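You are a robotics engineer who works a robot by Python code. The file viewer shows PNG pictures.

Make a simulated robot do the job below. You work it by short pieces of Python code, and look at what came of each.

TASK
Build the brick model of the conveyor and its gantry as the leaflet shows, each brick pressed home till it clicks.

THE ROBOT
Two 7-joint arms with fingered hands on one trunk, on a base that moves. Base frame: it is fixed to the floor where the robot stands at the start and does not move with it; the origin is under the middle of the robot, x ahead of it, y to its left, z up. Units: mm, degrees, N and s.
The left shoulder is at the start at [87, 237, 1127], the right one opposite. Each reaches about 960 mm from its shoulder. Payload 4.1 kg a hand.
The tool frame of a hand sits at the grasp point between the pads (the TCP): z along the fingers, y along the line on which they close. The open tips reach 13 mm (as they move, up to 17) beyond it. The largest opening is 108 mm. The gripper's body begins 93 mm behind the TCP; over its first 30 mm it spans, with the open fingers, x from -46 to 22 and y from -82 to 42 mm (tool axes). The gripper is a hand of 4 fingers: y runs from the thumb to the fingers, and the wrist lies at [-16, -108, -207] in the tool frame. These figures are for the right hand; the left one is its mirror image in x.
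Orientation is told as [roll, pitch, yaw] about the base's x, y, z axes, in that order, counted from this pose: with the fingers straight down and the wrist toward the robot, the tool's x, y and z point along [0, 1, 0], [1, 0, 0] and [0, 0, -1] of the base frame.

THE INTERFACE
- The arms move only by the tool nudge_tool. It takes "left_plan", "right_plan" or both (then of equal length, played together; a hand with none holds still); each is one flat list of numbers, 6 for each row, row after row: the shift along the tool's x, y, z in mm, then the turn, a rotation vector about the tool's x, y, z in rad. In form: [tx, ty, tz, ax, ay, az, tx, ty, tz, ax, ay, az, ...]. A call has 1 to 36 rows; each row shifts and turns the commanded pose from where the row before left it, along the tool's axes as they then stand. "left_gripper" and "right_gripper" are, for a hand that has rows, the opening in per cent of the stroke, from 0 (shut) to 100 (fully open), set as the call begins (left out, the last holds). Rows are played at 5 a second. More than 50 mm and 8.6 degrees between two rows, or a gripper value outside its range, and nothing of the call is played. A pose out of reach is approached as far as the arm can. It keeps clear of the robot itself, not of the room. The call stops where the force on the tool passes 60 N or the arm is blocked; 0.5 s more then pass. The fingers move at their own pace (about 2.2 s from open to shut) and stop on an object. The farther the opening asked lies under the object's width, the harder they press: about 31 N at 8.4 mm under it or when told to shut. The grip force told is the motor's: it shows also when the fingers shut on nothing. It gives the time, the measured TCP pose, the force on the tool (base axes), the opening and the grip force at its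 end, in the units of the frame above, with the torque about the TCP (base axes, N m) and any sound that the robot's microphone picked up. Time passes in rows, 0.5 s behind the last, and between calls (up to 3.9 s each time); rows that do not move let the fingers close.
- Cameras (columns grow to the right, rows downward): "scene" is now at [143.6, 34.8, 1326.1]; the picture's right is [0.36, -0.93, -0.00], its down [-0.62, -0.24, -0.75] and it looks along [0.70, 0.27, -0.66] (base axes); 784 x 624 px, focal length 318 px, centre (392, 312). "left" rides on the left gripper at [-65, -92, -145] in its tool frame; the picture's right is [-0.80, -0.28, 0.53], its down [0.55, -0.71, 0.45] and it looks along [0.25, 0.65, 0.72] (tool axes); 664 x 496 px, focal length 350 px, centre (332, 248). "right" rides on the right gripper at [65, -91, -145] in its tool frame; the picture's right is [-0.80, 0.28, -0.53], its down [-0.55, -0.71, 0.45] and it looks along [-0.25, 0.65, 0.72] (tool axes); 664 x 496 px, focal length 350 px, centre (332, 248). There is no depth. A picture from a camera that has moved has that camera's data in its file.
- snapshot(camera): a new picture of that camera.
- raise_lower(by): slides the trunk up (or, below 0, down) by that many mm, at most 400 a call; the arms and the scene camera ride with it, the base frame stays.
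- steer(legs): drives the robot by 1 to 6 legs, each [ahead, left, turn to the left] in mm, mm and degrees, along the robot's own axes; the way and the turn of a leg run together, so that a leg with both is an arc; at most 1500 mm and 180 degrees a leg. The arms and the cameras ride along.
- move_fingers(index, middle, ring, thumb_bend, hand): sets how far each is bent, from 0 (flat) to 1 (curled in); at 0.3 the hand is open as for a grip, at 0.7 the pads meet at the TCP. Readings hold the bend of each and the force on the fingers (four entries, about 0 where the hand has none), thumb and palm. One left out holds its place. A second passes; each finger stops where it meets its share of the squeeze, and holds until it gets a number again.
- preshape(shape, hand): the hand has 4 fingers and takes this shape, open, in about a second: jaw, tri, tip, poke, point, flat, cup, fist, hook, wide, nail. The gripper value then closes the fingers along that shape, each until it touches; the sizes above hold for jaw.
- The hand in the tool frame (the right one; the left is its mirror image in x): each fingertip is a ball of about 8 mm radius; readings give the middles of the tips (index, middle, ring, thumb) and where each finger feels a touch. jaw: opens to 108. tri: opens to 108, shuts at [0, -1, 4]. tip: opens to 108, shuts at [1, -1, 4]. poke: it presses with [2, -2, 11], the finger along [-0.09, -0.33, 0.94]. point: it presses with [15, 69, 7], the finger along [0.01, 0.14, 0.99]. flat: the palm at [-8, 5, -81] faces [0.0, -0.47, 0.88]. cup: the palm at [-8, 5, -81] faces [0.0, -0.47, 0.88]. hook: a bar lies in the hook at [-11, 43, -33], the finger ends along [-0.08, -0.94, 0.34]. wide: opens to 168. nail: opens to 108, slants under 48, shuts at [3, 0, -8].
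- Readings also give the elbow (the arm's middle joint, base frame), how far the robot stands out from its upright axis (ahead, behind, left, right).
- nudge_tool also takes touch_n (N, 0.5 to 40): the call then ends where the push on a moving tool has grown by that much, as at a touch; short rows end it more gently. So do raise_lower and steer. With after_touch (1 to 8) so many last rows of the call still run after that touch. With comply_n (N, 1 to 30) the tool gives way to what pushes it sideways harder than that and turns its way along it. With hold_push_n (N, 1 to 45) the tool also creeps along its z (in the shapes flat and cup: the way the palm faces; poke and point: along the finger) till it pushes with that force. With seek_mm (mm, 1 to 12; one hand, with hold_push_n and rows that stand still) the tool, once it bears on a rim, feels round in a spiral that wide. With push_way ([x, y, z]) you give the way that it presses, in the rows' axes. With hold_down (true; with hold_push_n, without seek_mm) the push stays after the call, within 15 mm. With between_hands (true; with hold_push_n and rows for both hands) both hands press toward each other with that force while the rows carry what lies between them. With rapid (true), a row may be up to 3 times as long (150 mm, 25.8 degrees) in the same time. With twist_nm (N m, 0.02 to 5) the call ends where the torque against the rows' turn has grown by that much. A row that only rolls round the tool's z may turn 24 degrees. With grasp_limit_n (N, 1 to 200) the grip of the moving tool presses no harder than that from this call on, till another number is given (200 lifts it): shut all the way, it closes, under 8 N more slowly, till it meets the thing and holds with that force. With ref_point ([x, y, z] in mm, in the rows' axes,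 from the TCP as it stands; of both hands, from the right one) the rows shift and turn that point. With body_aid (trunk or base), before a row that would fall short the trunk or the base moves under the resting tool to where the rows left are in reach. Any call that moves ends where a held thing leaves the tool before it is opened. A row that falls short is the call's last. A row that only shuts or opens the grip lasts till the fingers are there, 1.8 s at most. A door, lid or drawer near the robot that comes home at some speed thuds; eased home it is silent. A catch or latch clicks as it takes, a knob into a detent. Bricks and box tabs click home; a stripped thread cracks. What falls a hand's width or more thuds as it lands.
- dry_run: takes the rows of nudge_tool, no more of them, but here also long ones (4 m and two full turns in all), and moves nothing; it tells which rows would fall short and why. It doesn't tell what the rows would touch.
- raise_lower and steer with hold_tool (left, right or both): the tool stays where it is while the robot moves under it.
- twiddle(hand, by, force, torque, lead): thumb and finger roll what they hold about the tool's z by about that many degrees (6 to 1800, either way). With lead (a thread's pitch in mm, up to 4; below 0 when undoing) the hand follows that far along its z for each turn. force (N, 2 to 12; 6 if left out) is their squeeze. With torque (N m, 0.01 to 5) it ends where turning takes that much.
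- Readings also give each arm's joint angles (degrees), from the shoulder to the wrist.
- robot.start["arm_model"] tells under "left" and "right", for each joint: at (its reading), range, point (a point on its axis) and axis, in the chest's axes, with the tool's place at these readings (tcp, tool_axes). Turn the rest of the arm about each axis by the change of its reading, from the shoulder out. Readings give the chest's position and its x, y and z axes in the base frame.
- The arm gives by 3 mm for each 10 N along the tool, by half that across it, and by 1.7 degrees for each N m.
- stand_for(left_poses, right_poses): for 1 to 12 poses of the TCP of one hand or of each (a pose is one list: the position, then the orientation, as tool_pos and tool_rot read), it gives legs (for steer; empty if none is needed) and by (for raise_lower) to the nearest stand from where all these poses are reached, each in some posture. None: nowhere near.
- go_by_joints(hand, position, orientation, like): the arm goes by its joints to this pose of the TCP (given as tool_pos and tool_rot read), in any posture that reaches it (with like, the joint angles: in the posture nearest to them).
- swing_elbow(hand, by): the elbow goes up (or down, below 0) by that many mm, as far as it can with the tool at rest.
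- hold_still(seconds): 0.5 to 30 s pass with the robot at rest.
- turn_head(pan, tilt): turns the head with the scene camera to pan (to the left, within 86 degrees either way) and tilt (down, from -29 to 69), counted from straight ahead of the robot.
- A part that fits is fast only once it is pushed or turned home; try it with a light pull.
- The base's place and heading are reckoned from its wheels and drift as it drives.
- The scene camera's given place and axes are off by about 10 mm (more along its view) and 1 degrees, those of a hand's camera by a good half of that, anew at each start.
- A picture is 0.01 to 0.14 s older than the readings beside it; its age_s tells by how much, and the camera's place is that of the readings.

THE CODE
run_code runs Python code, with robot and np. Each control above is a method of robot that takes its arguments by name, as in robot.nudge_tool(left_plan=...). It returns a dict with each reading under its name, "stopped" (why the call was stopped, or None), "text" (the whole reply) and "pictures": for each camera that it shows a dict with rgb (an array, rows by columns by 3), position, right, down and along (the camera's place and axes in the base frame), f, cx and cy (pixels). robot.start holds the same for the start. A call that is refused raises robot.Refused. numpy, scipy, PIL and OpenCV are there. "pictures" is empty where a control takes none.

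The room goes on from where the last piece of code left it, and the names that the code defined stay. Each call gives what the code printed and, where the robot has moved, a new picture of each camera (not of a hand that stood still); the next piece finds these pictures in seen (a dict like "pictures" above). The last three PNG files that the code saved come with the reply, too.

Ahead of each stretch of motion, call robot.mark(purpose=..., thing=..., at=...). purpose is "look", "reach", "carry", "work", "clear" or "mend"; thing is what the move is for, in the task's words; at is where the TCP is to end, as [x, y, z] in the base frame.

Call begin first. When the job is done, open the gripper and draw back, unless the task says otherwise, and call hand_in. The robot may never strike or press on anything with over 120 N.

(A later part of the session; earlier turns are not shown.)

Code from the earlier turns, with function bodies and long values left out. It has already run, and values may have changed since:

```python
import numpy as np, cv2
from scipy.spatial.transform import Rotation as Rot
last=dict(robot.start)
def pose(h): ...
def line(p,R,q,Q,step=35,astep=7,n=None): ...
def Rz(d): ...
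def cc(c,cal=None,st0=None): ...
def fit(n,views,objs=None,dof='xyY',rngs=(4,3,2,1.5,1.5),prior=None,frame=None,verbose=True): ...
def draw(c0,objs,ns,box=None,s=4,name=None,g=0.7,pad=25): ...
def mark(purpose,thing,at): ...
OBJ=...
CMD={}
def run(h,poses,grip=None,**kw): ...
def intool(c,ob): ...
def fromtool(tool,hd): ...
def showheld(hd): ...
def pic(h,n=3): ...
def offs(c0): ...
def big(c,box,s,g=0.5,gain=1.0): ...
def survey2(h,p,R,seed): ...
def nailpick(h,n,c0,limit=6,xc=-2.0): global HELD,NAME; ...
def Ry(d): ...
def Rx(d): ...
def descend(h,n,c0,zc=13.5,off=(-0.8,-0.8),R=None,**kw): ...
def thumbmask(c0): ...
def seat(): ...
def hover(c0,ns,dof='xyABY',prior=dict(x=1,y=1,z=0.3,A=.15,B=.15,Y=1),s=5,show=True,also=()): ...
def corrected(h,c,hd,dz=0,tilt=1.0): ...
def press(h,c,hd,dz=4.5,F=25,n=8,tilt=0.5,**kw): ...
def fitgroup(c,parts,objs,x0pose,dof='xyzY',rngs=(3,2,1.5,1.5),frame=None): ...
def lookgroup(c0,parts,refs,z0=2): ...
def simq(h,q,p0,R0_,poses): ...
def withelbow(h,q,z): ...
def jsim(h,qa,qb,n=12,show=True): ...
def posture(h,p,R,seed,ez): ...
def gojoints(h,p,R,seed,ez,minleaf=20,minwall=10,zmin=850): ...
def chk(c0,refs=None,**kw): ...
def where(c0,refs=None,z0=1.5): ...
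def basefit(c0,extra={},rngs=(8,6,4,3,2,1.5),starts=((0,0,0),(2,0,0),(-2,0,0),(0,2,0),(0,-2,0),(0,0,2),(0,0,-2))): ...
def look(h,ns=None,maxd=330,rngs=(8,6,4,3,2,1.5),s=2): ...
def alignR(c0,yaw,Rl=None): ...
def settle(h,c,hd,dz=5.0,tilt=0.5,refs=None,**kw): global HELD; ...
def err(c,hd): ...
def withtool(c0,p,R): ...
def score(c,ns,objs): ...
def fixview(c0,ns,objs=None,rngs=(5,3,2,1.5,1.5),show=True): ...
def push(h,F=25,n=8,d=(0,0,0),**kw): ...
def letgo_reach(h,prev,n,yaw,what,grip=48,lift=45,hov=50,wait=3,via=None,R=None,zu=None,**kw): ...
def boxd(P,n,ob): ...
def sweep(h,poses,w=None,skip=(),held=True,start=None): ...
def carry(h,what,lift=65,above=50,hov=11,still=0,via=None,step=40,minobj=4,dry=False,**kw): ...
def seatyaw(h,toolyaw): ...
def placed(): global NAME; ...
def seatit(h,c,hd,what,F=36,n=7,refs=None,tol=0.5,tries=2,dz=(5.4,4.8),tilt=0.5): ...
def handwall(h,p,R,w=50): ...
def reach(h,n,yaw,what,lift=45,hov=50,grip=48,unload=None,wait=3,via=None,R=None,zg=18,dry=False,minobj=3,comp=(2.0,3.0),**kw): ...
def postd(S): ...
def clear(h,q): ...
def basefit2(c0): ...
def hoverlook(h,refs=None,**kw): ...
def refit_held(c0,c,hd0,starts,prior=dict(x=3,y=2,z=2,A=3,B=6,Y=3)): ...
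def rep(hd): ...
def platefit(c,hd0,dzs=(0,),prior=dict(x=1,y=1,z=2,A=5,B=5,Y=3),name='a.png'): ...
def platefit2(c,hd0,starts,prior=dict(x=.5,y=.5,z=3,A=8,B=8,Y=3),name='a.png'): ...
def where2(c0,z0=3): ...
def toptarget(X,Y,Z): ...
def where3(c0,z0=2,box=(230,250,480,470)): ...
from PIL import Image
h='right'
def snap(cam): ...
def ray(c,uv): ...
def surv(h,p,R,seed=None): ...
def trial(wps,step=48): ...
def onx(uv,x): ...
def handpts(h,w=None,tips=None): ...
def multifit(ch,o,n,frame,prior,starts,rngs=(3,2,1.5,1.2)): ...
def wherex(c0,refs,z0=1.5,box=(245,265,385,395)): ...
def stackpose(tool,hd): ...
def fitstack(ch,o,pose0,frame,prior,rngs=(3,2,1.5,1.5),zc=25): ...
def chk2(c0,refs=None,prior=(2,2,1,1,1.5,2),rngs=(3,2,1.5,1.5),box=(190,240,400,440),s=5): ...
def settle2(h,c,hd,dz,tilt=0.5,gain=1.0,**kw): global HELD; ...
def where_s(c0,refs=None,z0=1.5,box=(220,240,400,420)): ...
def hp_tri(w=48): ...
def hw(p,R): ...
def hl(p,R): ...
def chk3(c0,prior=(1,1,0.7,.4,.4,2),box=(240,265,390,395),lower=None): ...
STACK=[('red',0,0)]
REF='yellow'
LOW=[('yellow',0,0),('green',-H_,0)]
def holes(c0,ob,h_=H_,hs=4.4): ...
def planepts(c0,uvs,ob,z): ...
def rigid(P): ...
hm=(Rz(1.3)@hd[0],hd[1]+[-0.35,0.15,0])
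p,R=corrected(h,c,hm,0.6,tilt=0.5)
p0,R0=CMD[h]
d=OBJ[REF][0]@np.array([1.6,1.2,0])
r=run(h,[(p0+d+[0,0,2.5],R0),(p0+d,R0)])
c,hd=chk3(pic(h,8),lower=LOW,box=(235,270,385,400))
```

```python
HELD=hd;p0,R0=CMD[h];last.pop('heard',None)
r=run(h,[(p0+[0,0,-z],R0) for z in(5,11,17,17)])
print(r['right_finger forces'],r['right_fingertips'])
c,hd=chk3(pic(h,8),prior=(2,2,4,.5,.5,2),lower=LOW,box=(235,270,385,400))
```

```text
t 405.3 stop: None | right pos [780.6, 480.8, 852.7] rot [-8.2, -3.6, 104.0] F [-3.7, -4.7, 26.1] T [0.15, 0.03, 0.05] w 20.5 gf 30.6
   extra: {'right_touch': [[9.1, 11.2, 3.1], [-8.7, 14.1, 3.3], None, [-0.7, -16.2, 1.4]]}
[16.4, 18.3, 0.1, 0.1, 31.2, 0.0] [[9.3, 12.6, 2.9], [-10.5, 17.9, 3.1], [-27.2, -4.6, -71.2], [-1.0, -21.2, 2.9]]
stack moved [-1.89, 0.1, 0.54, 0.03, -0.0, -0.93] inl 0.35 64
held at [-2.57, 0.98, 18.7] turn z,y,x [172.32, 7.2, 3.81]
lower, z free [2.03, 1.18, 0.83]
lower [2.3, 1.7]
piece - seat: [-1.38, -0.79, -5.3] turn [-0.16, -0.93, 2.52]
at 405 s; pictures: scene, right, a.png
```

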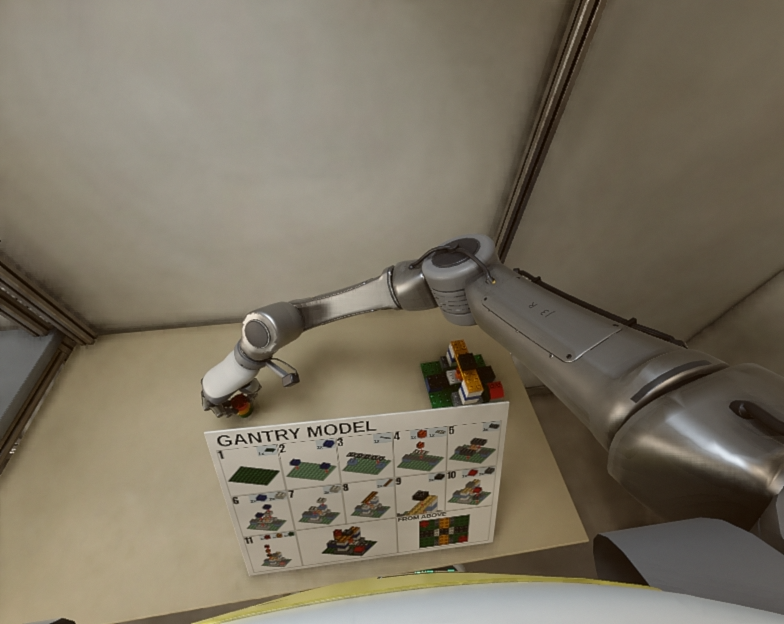

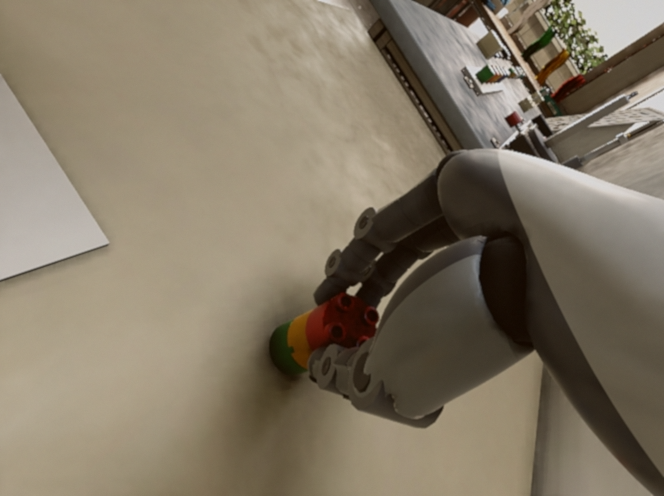

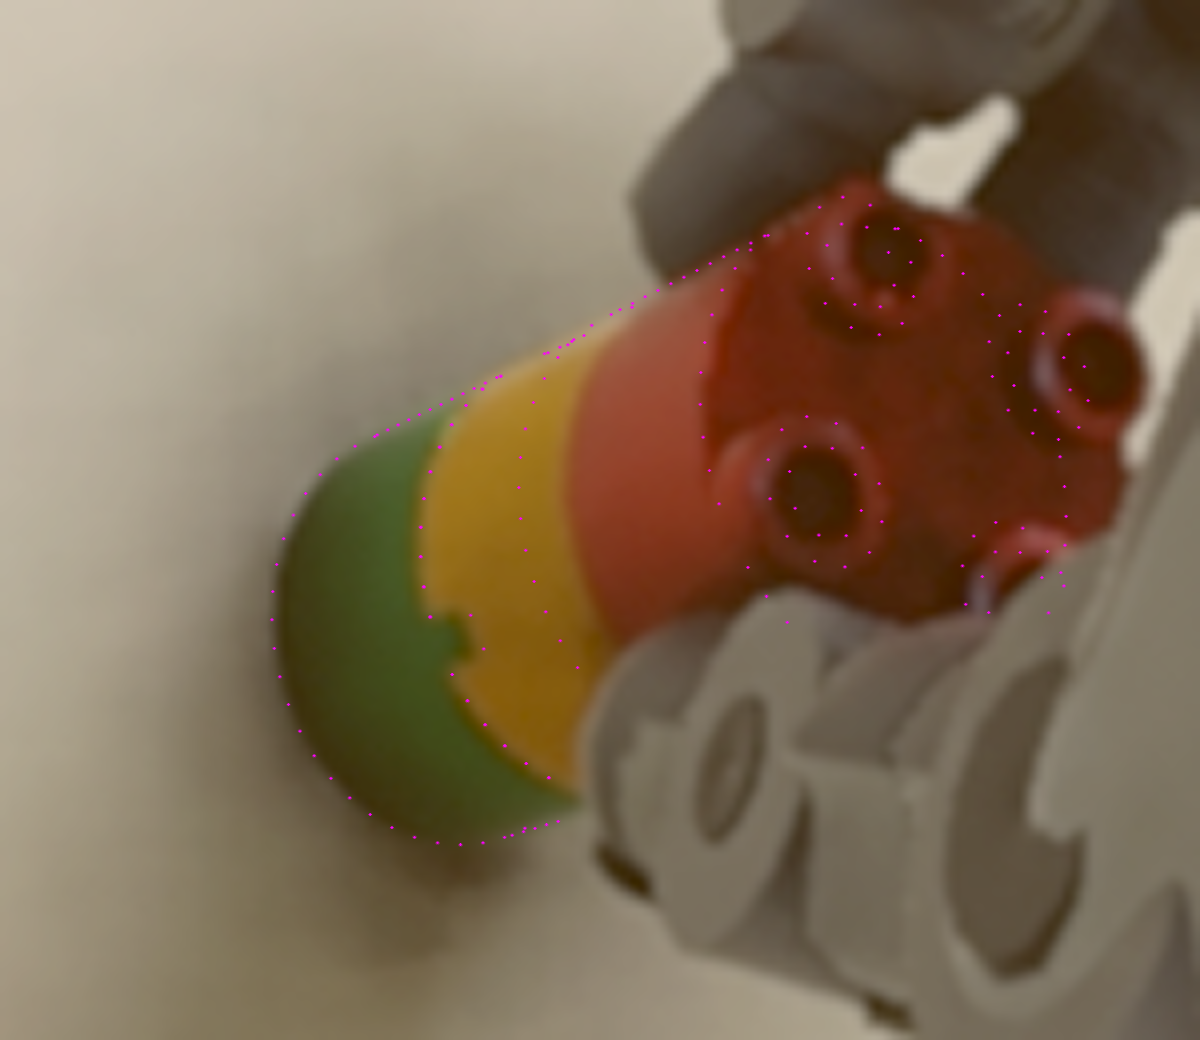

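```python
c0=c;ch=dict(c0);ch['mask']=thumbmask(c0);Rt_,tt_=seat();Fm=c0['tool'][1];best=[]
for a,b in[(0,0),(0,-8),(0,-14),(6,-8),(-6,-8),(6,-14),(-6,-14),(0,8)]:
    o=dict(OBJ);Q=Rot.from_rotvec(Fm@np.radians([a,b,0])).as_matrix();R_=Q@Rt_;o['red']=(R_,tt_+[0,0,3])
    q=fit('red',[ch],objs=o,dof='xyzABY',prior=dict(x=5,y=5,z=3,A=10,B=10,Y=10),frame=Fm,rngs=(6,4,3,2,1.5,1.2),verbose=False);best.append((q,o['red']))
    Rb=OBJ[REF][0];print('%.2f'%q,(Rb.T@(o['red'][1]-tt_)).round(1),(Rb.T@np.degrees(Rot.from_matrix(o['red'][0]@Rt_.T).as_rotvec())).round(1))
o['red']=max(best,key=lambda x:x[0])[1];showheld(intool(c0,o['red']))
o2=dict(o);print(fitgroup(ch,LOW,o2,OBJ['yellow'],dof='xyAB',rngs=(3,2,1.5,1.2),frame=np.eye(3)))
draw(ch,o,['green','yellow','red'],box=(255,275,395,390),s=9,name='a.png',g=0.6)
cs=pic('scene',12);Image.fromarray(big(cs,(215,378,270,428),18,0.7,1.1)).save('b.png')
```

```text
0.35 [-12.  -13.2  15.8] [-4.3  6.8  1. ]
0.50 [-1.1 -1.2  1. ] [ 3.1 -7.2 -2.6]
0.28 [-6.9 -7.8 11. ] [-3.1 -8.  15.5]
0.35 [-5.2 -5.8  5.5] [-11.2   4.4  -5.3]
0.78 [-1.2 -0.9  1.8] [ 8.3 -9.6 -0.3]
0.33 [ 13.2  13.7 -10.9] [ -4.2 -13.4  -1.9]
0.78 [-1.2 -1.   1.8] [ 8.3 -9.7 -0.3]
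0.35 [-14.  -15.3  19.4] [-3.6  6.4 -2.9]
held at [-3.77, 1.3, 11.74] turn z,y,x [175.72, -0.78, -5.27]
(array([-0.1, -0. , -0.9, -0.3]), np.float64(1.21890802380217), 87)
at 405 s; pictures: a.png, b.png
```

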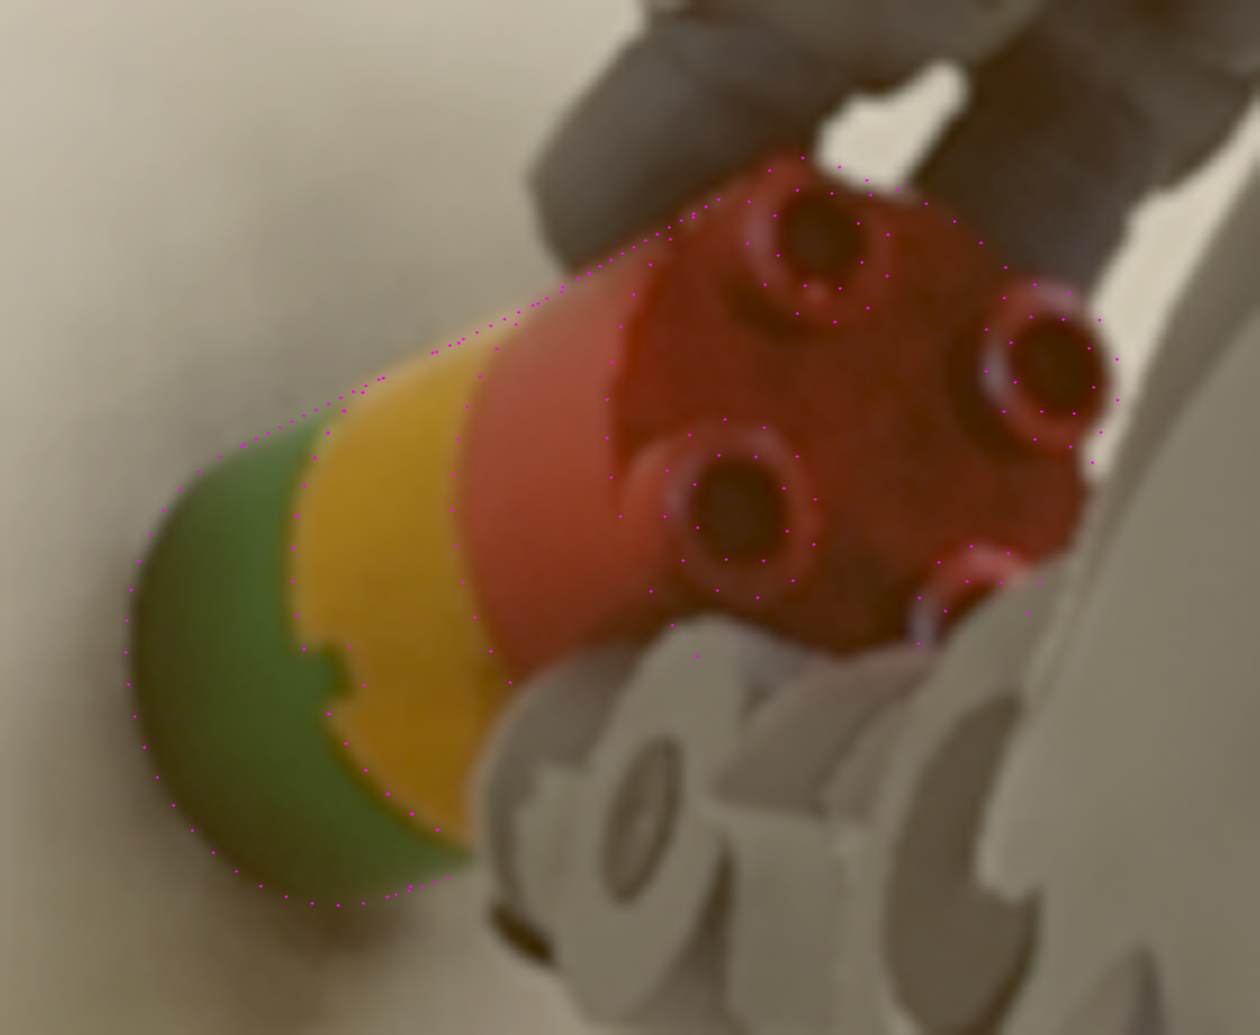

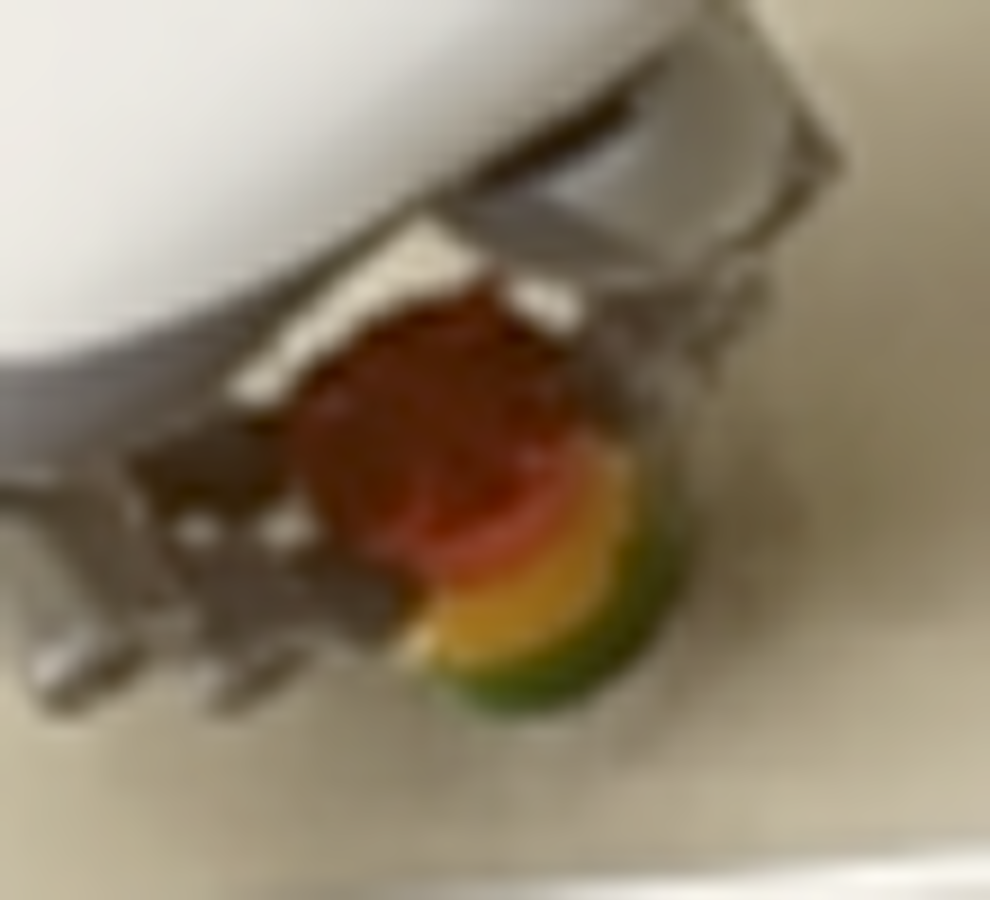

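```python
HELD=intool(c0,o['red']);p0,R0=CMD[h];pm=pose(h)[0];print(p0,pm)
mark('mend','red round brick',np.r_[p0[:2],pm[2]+9])
r=run(h,[(np.r_[p0[:2],pm[2]+1],R0),(np.r_[p0[:2],pm[2]+5],R0),(np.r_[p0[:2],pm[2]+9.5],R0)])
print(r['right_finger forces'],r['right_fingertips'])
c0=pic(h,8);ch=dict(c0);ch['mask']=thumbmask(c0)
def refit_red(c0,starts=[(0,0),(3,3),(6,6),(0,5),(5,0)]):
    ch=dict(c0);ch['mask']=thumbmask(c0);Fm=c0['tool'][1];best=[];R0_,t0_=fromtool(c0['tool'],HELD)
    for a,b in starts:
      for dz in(0,2):
        o=dict(OBJ);Q=Rot.from_rotvec(Fm@np.radians([a,b,0])).as_matrix();o['red']=(Q@R0_,t0_+(R0_[:,2]-(Q@R0_)[:,2])*9+Fm[:,2]*dz)
        q=fit('red',[ch],objs=o,dof='xyzABY',prior=dict(x=4,y=4,z=2,A=6,B=6,Y=8),frame=Fm,rngs=(5,4,3,2,1.5,1.2),verbose=False);best.append((q,o['red']))
    best.sort(key=lambda x:-x[0])
    for q,g in best[:4]:print('%.2f'%q,end=' ');showheld(intool(c0,g))
    return intool(c0,best[0][1])
HELD=refit_red(c0)
c,hd=chk3(c0,lower=LOW,box=(235,270,395,400))
```

```text
[781.2 479.5 841. ] [780.6 480.8 852.7]
t 406.4 stop: None | right pos [781.4, 480.9, 864.5] rot [-8.0, -3.2, 104.0] F [-0.3, 0.2, 0.0] T [0.0, 0.03, 0.03] w 18.8 gf 30.8
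   extra: {'right_touch': [[8.6, 11.4, 4.0], [-8.9, 15.2, 3.8], None, [-0.5, -14.6, 1.4]]}
[13.8, 16.4, 0.0, 0.0, 28.3, 0.1] [[10.7, 13.6, 4.1], [-11.4, 19.0, 4.0], [-27.2, -4.6, -71.2], [-1.1, -19.8, 3.1]]
0.78 held at [-3.44, 2.5, 14.14] turn z,y,x [175.88, 1.43, -2.6]
0.77 held at [-3.5, 2.5, 14.19] turn z,y,x [175.9, 1.32, -2.5]
0.76 held at [-3.5, 2.58, 14.22] turn z,y,x [175.86, 1.38, -2.7]
0.76 held at [-3.46, 2.54, 14.16] turn z,y,x [175.87, 1.39, -2.69]
stack moved [-0.01, 0.02, 0.03, -0.0, -0.0, 0.0] inl 0.75 109
held at [-3.45, 2.52, 14.16] turn z,y,x [175.88, 1.43, -2.61]
lower, z free [1.04, 2.6, -1.69]
lower [0.48, 1.65]
piece - seat: [-1.94, 0.52, 9.67] turn [5.23, -7.07, -0.4]
at 406 s; pictures: scene, right, a.png
```

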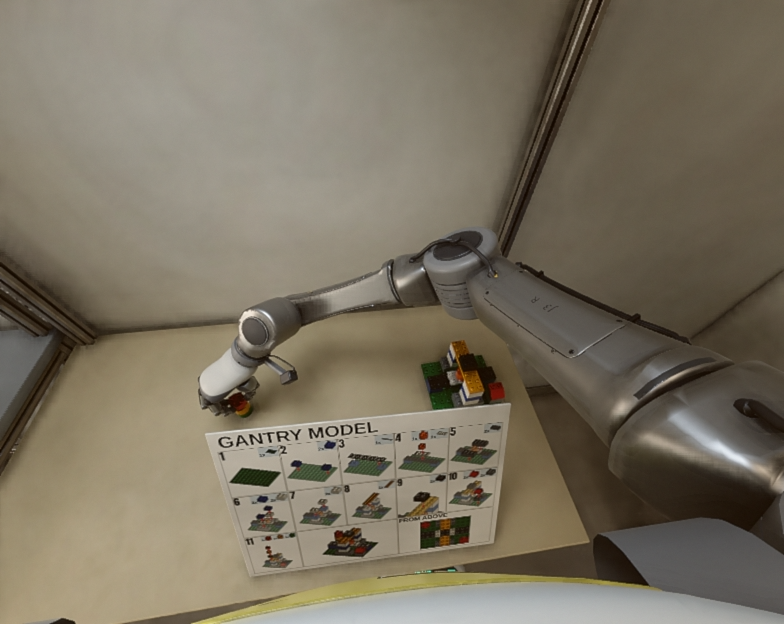

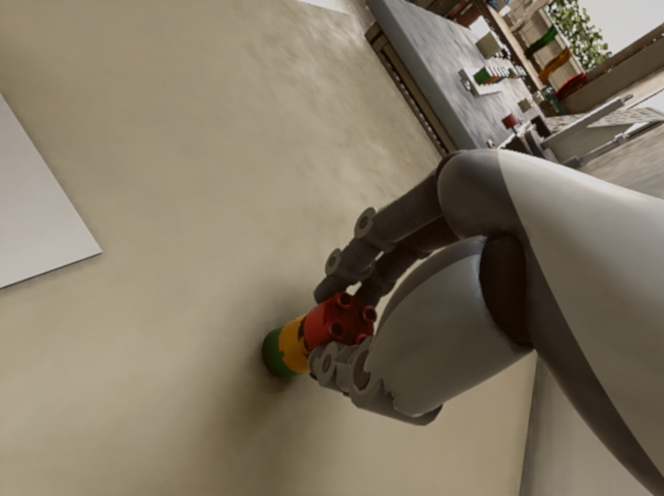

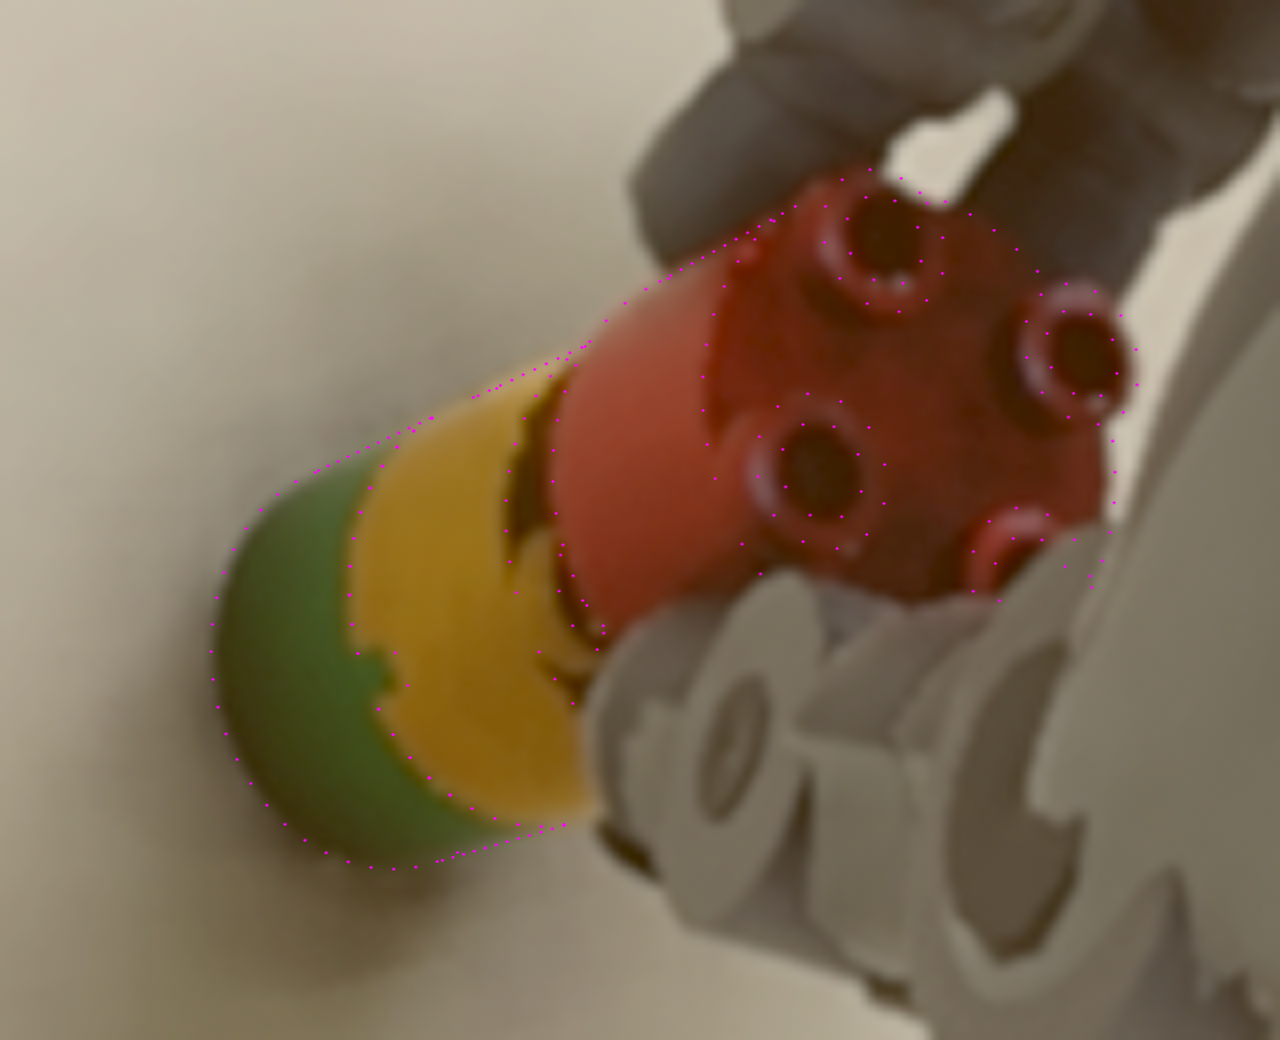

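```python
def chk4(c0,prior=(2,2,2,1,1,3),box=(235,265,395,400),lower=None,rngs=(3,2,1.5,1.2)):
    """both the held and the lower rounds are fitted in depth, so that their common bias drops out"""
    o=dict(OBJ);o.update(stackpose(c0['tool'],HELD));ch=dict(c0);ch['mask']=thumbmask(c0)
    g=fitstack(ch,o,fromtool(c0['tool'],HELD),c0['tool'][1],prior,rngs,zc=STACK[-1][1]+14);hd=intool(c0,g);showheld(hd)
    x=fitgroup(ch,lower,o,(OBJ[REF][0],OBJ[REF][1]+[0.3,0.5,-1]),dof='xyz',rngs=(4,3,2,1.5,1.2),frame=np.eye(3));d=o[REF][1]-OBJ[REF][1];print('lower, z free',d.round(2).tolist())
    draw(ch,o,[x[0] for x in STACK+lower],box=box,s=8,name='a.png',g=0.6)
    c=dict(c0);c['tool']=(c0['tool'][0]-d,c0['tool'][1]);gg=fromtool(c['tool'],hd)
    Rt,tt=seat();Rb=OBJ[REF][0];print('piece - seat:',(Rb.T@(gg[1]-tt)).round(2).tolist(),'turn',(Rb.T@np.degrees(Rot.from_matrix(gg[0]@Rt.T).as_rotvec())).round(2).tolist())
    return c,hd,o
def notchyaw(c0,ob,uv,r=15.8):
    o,d=ray(cc(c0),uv);o=o-ob[1];a=d[:2]@d[:2];b=2*o[:2]@d[:2];cq=o[:2]@o[:2]-r*r;t=(-b-np.sqrt(b*b-4*a*cq))/(2*a);P=o+d*t;return (np.degrees(np.arctan2(P[1],P[0]))-45)%90,P[2]
c,hd,o=chk4(c0,lower=LOW)
print([np.round(notchyaw(c0,o['yellow'],np.array(uv)/8+[235,270]),1) for uv in[(372,650),(388,705),(380,678)]])
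```

```text
stack moved [-0.04, 0.06, 0.09, -0.02, -0.01, 0.0] inl 0.75 109
held at [-3.48, 2.56, 14.22] turn z,y,x [175.88, 1.42, -2.62]
lower, z free [0.58, 0.97, -1.73]
piece - seat: [-2.75, -0.17, 11.35] turn [5.25, -7.07, -0.4]
[array([11.4,  1.9]), array([25.8,  1.4]), array([18.7,  1.8])]
at 406 s; pictures: a.png
```

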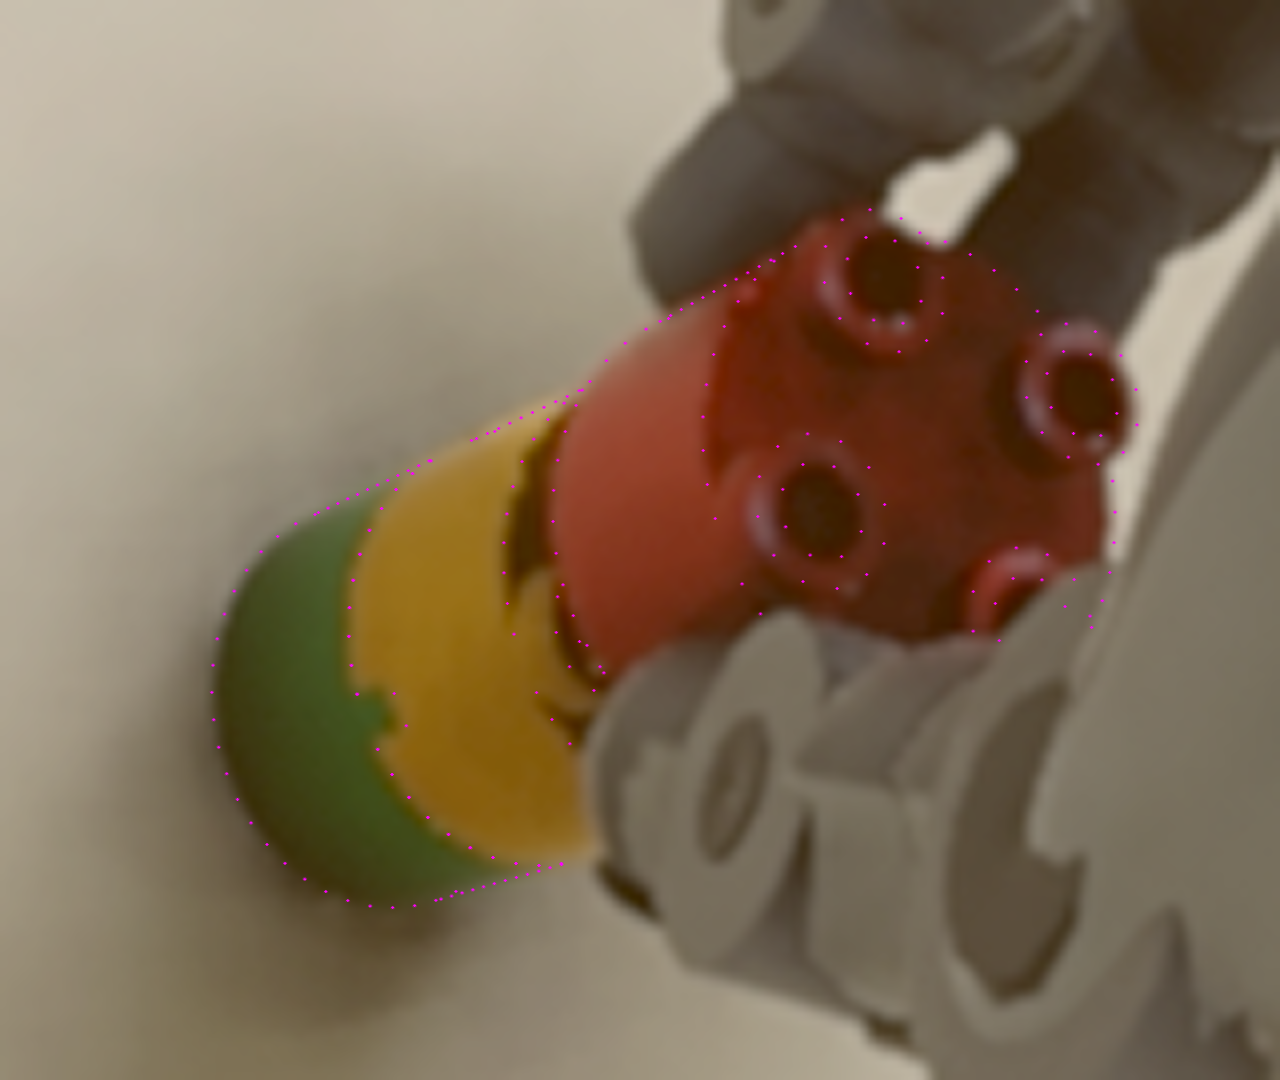

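```python
HELD=hd;p,R=corrected(h,c,hd,6.5,tilt=1.0);p0,R0=CMD[h]
mid=line(p0,R0,p+[0,0,4],R,n=2);r=run(h,[mid[0],(p,R)])
c,hd,o=chk4(pic(h,8),lower=LOW);print(r['right_finger forces'],r['right_fingertips'])
```

```text
t 407.4 stop: None | right pos [783.1, 482.0, 859.7] rot [-1.5, 2.5, 104.1] F [-0.3, 0.1, -1.0] T [0.05, 0.02, -0.01] w 19.7 gf 30.9
   extra: {'right_touch': [[6.9, 12.9, 4.2], [-8.8, 15.3, 3.4], None, [-0.1, -14.3, 1.9]]}
stack moved [-0.58, -0.0, -0.08, -0.05, 0.02, 1.8] inl 0.69 104
held at [-4.07, 2.58, 14.14] turn z,y,x [177.68, 1.35, -2.71]
lower, z free [0.95, -0.21, 0.15]
piece - seat: [0.59, -0.15, 5.13] turn [0.22, -0.26, -1.88]
[17.6, 18.9, 0.1, 0.0, 27.8, 0.0] [[9.4, 15.9, 4.3], [-11.4, 19.0, 4.0], [-27.2, -4.6, -71.2], [-1.1, -19.8, 3.1]]
at 407 s; pictures: scene, right, a.png
```

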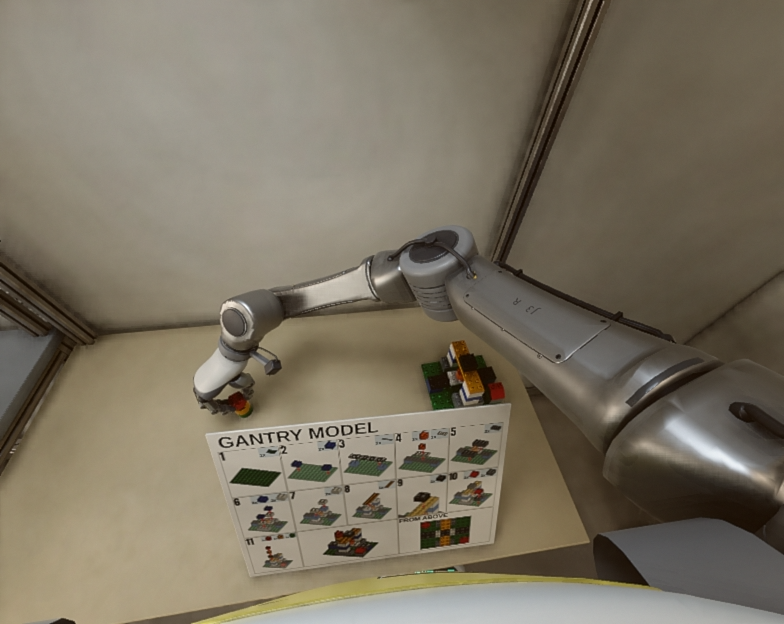

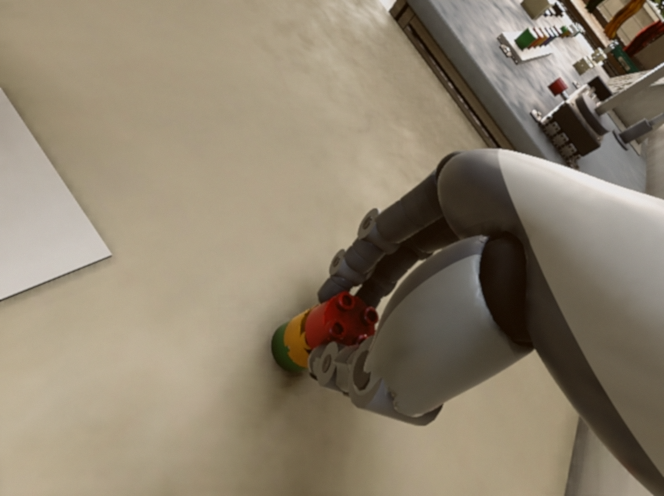

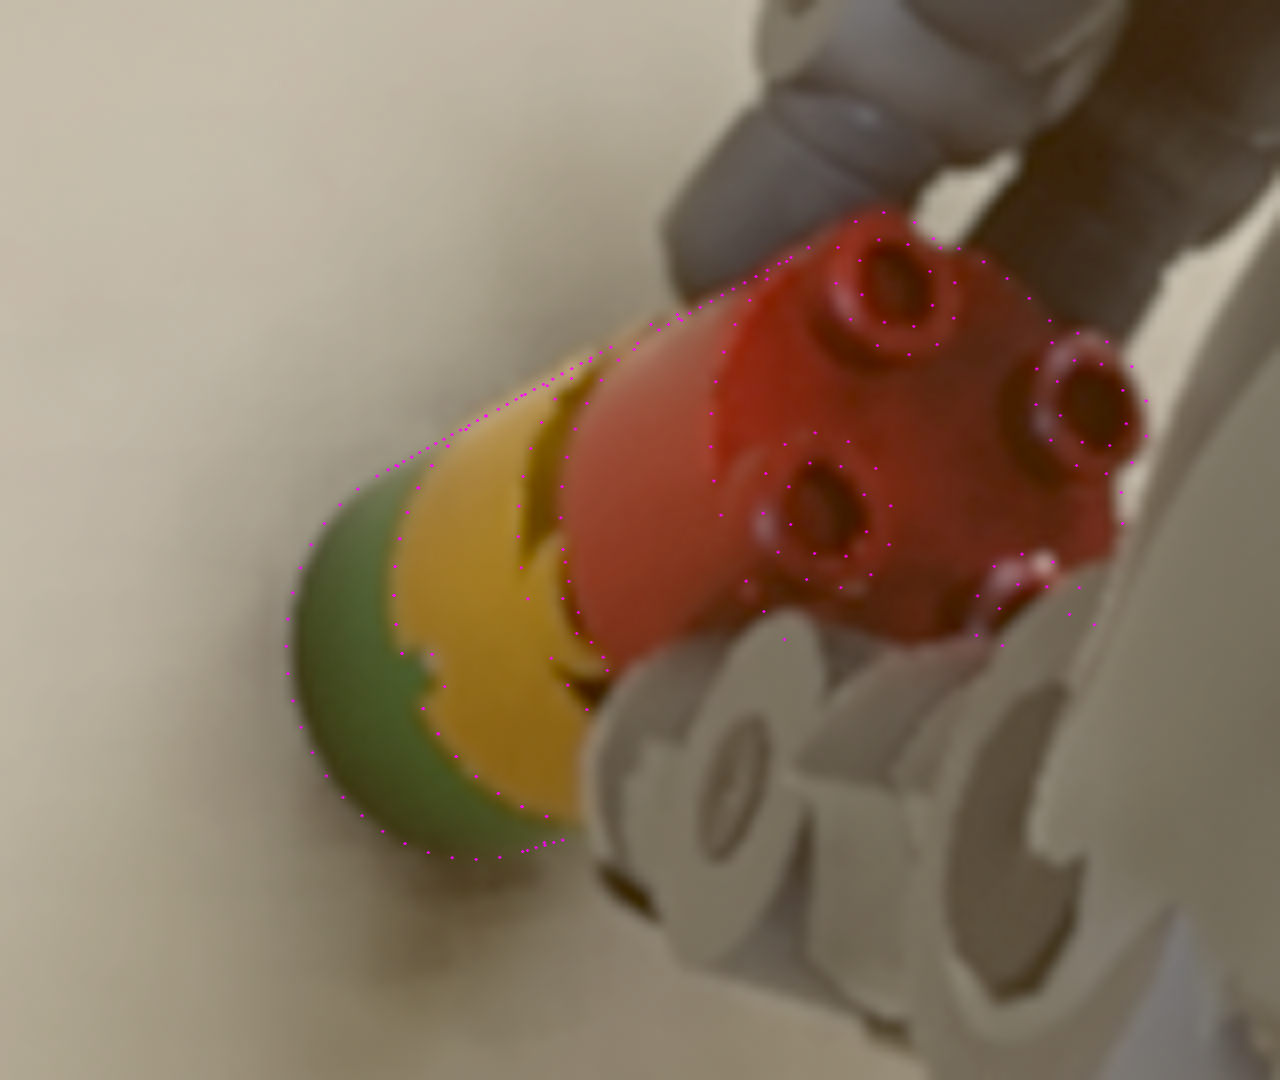

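```python
HELD=hd;p0,R0=CMD[h];R=Rz(1.2)@R0;cb=p0+R0@hd[1];p=cb-R@hd[1]+OBJ[REF][0]@np.array([-0.2,0.45,0])
r=run(h,[(p+[0,0,-2],R),(p+[0,0,-5.2],R)])
c,hd,o=chk4(pic(h,8),lower=LOW);print(r['right_finger forces'],r['right_fingertips'])
```

```text
t 408.3 stop: None | right pos [783.8, 483.4, 856.0] rot [-1.6, 2.7, 105.6] F [0.7, 1.1, 2.7] T [-0.02, -0.04, -0.03] w 19.8 gf 30.6
   extra: {'right_touch': [[7.9, 12.4, 3.9], [-9.5, 15.5, 4.2], None, [-0.8, -15.0, 1.8]]}
stack moved [0.12, 0.18, -0.08, 0.05, -1.1, -0.38] inl 0.67 101
held at [-4.21, 2.75, 14.06] turn z,y,x [177.25, 0.28, -2.66]
lower, z free [0.59, -0.8, 0.44]
piece - seat: [1.67, 1.29, 0.09] turn [-0.08, -1.23, -0.13]
[11.9, 17.9, 0.0, 0.0, 27.5, 0.0] [[9.2, 13.9, 2.9], [-12.9, 18.2, 3.9], [-27.2, -4.6, -71.2], [-1.1, -20.9, 1.4]]
at 408 s; pictures: scene, right, a.png
```

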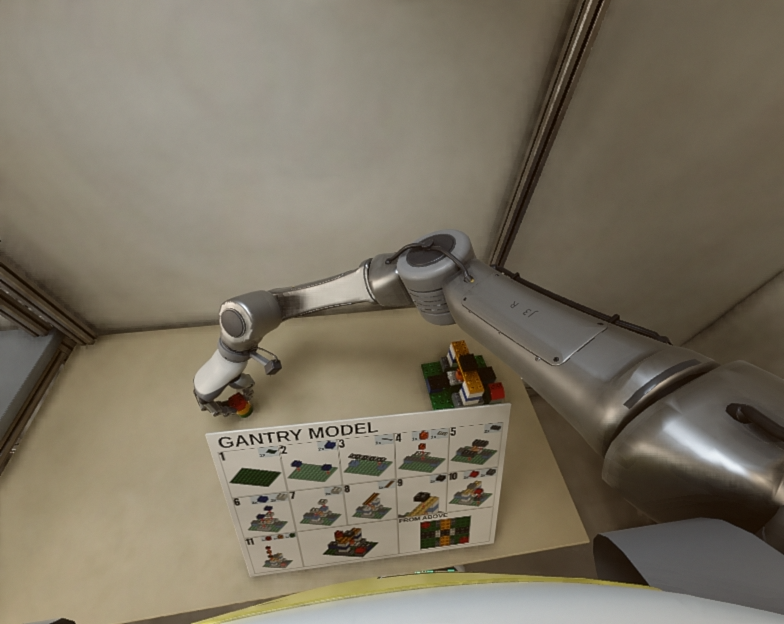

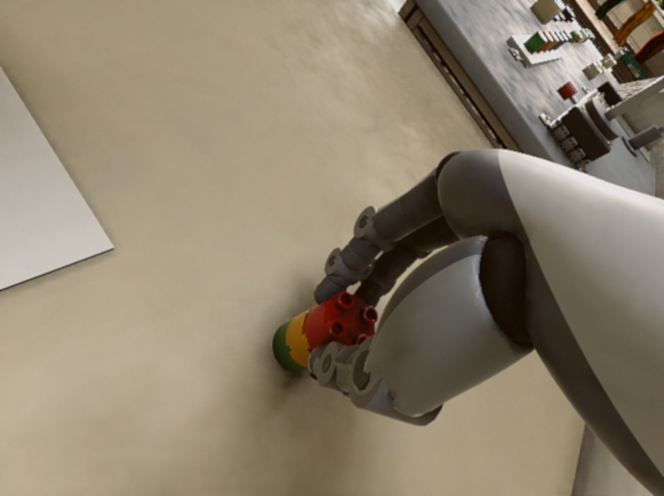

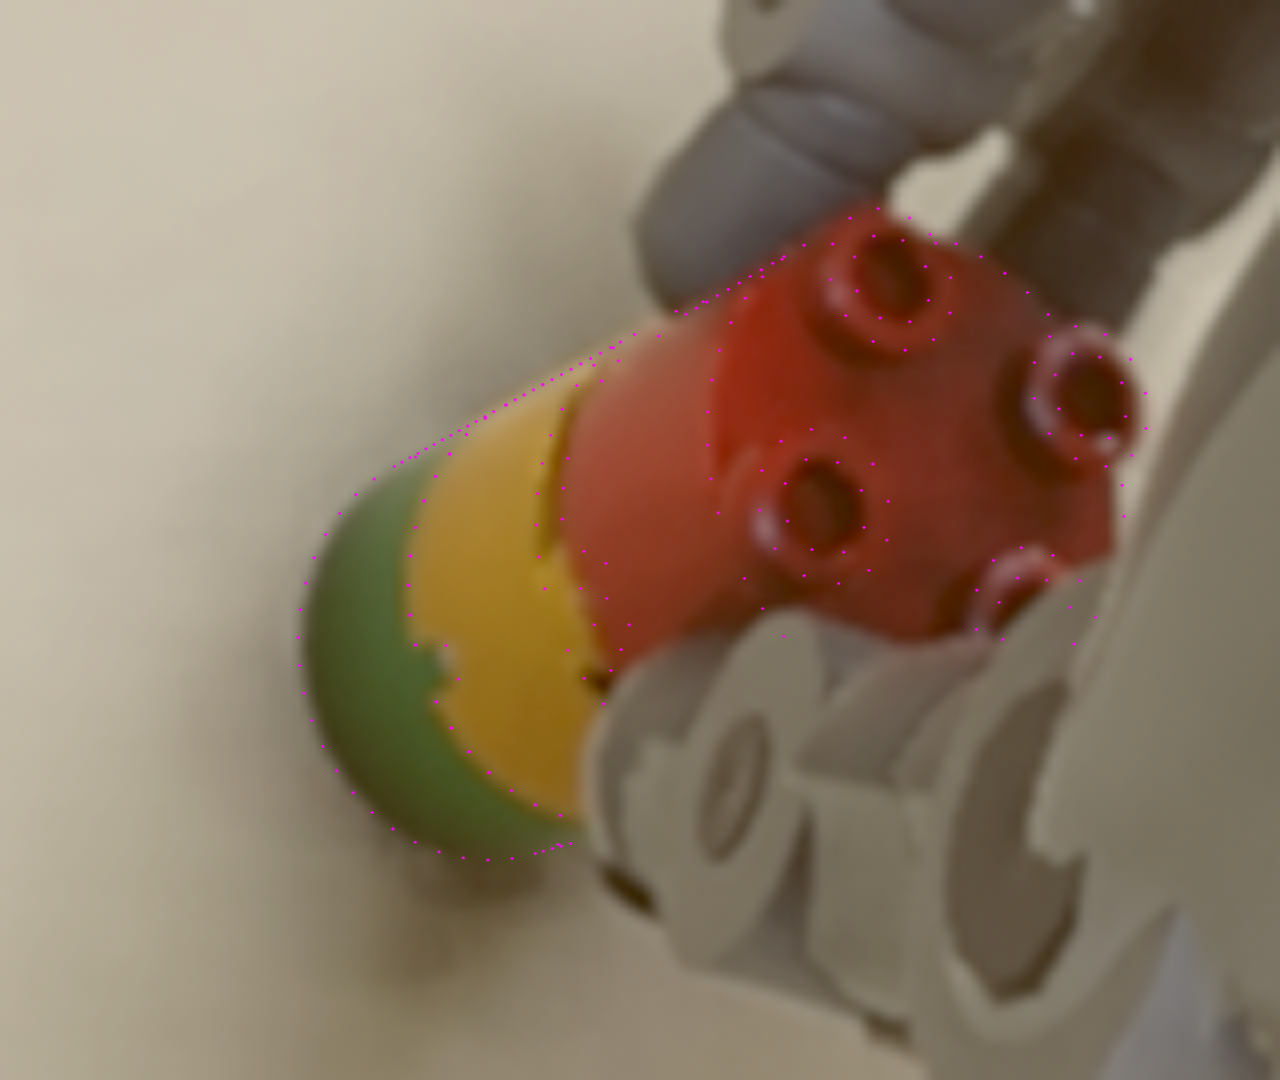

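```python
HELD=hd;p0,R0=CMD[h];last.pop('heard',None);PC0=p0.copy()
mark('work','red round brick',p0-[0,0,4])
r=run(h,[(p0+np.array([0,-0.09*z,-z]),R0) for z in(5,11,17.5,17.5)])
print(r['right_finger forces'],r['right_fingertips'])
c,hd,o=chk4(pic(h,8),prior=(3,3,4,2,2,3),lower=LOW,rngs=(5,4,3,2,1.5,1.2))
```

```text
t 409.8 stop: None | right pos [784.4, 484.1, 848.9] rot [-1.6, 2.3, 105.6] F [-1.2, -1.3, 29.2] T [0.06, 0.03, -0.05] w 21.6 gf 30.7
   extra: {'right_touch': [[8.0, 10.3, 4.2], [-9.4, 15.2, 3.3], None, [-0.8, -15.2, 1.7]], 'heard': 'click'}
[18.6, 21.3, 0.0, 0.1, 32.8, 0.0] [[10.1, 12.8, 3.3], [-10.3, 19.5, 2.9], [-27.2, -4.6, -71.2], [-1.1, -20.9, 1.4]]
stack moved [-0.52, -0.95, -3.25, 0.07, -0.03, -0.05] inl 0.64 85
held at [-4.74, 1.78, 10.81] turn z,y,x [177.2, 0.25, -2.59]
lower, z free [0.16, -0.01, 0.93]
piece - seat: [1.34, 1.01, -2.19] turn [0.25, -1.42, -0.09]
at 410 s; pictures: scene, right, a.png
```

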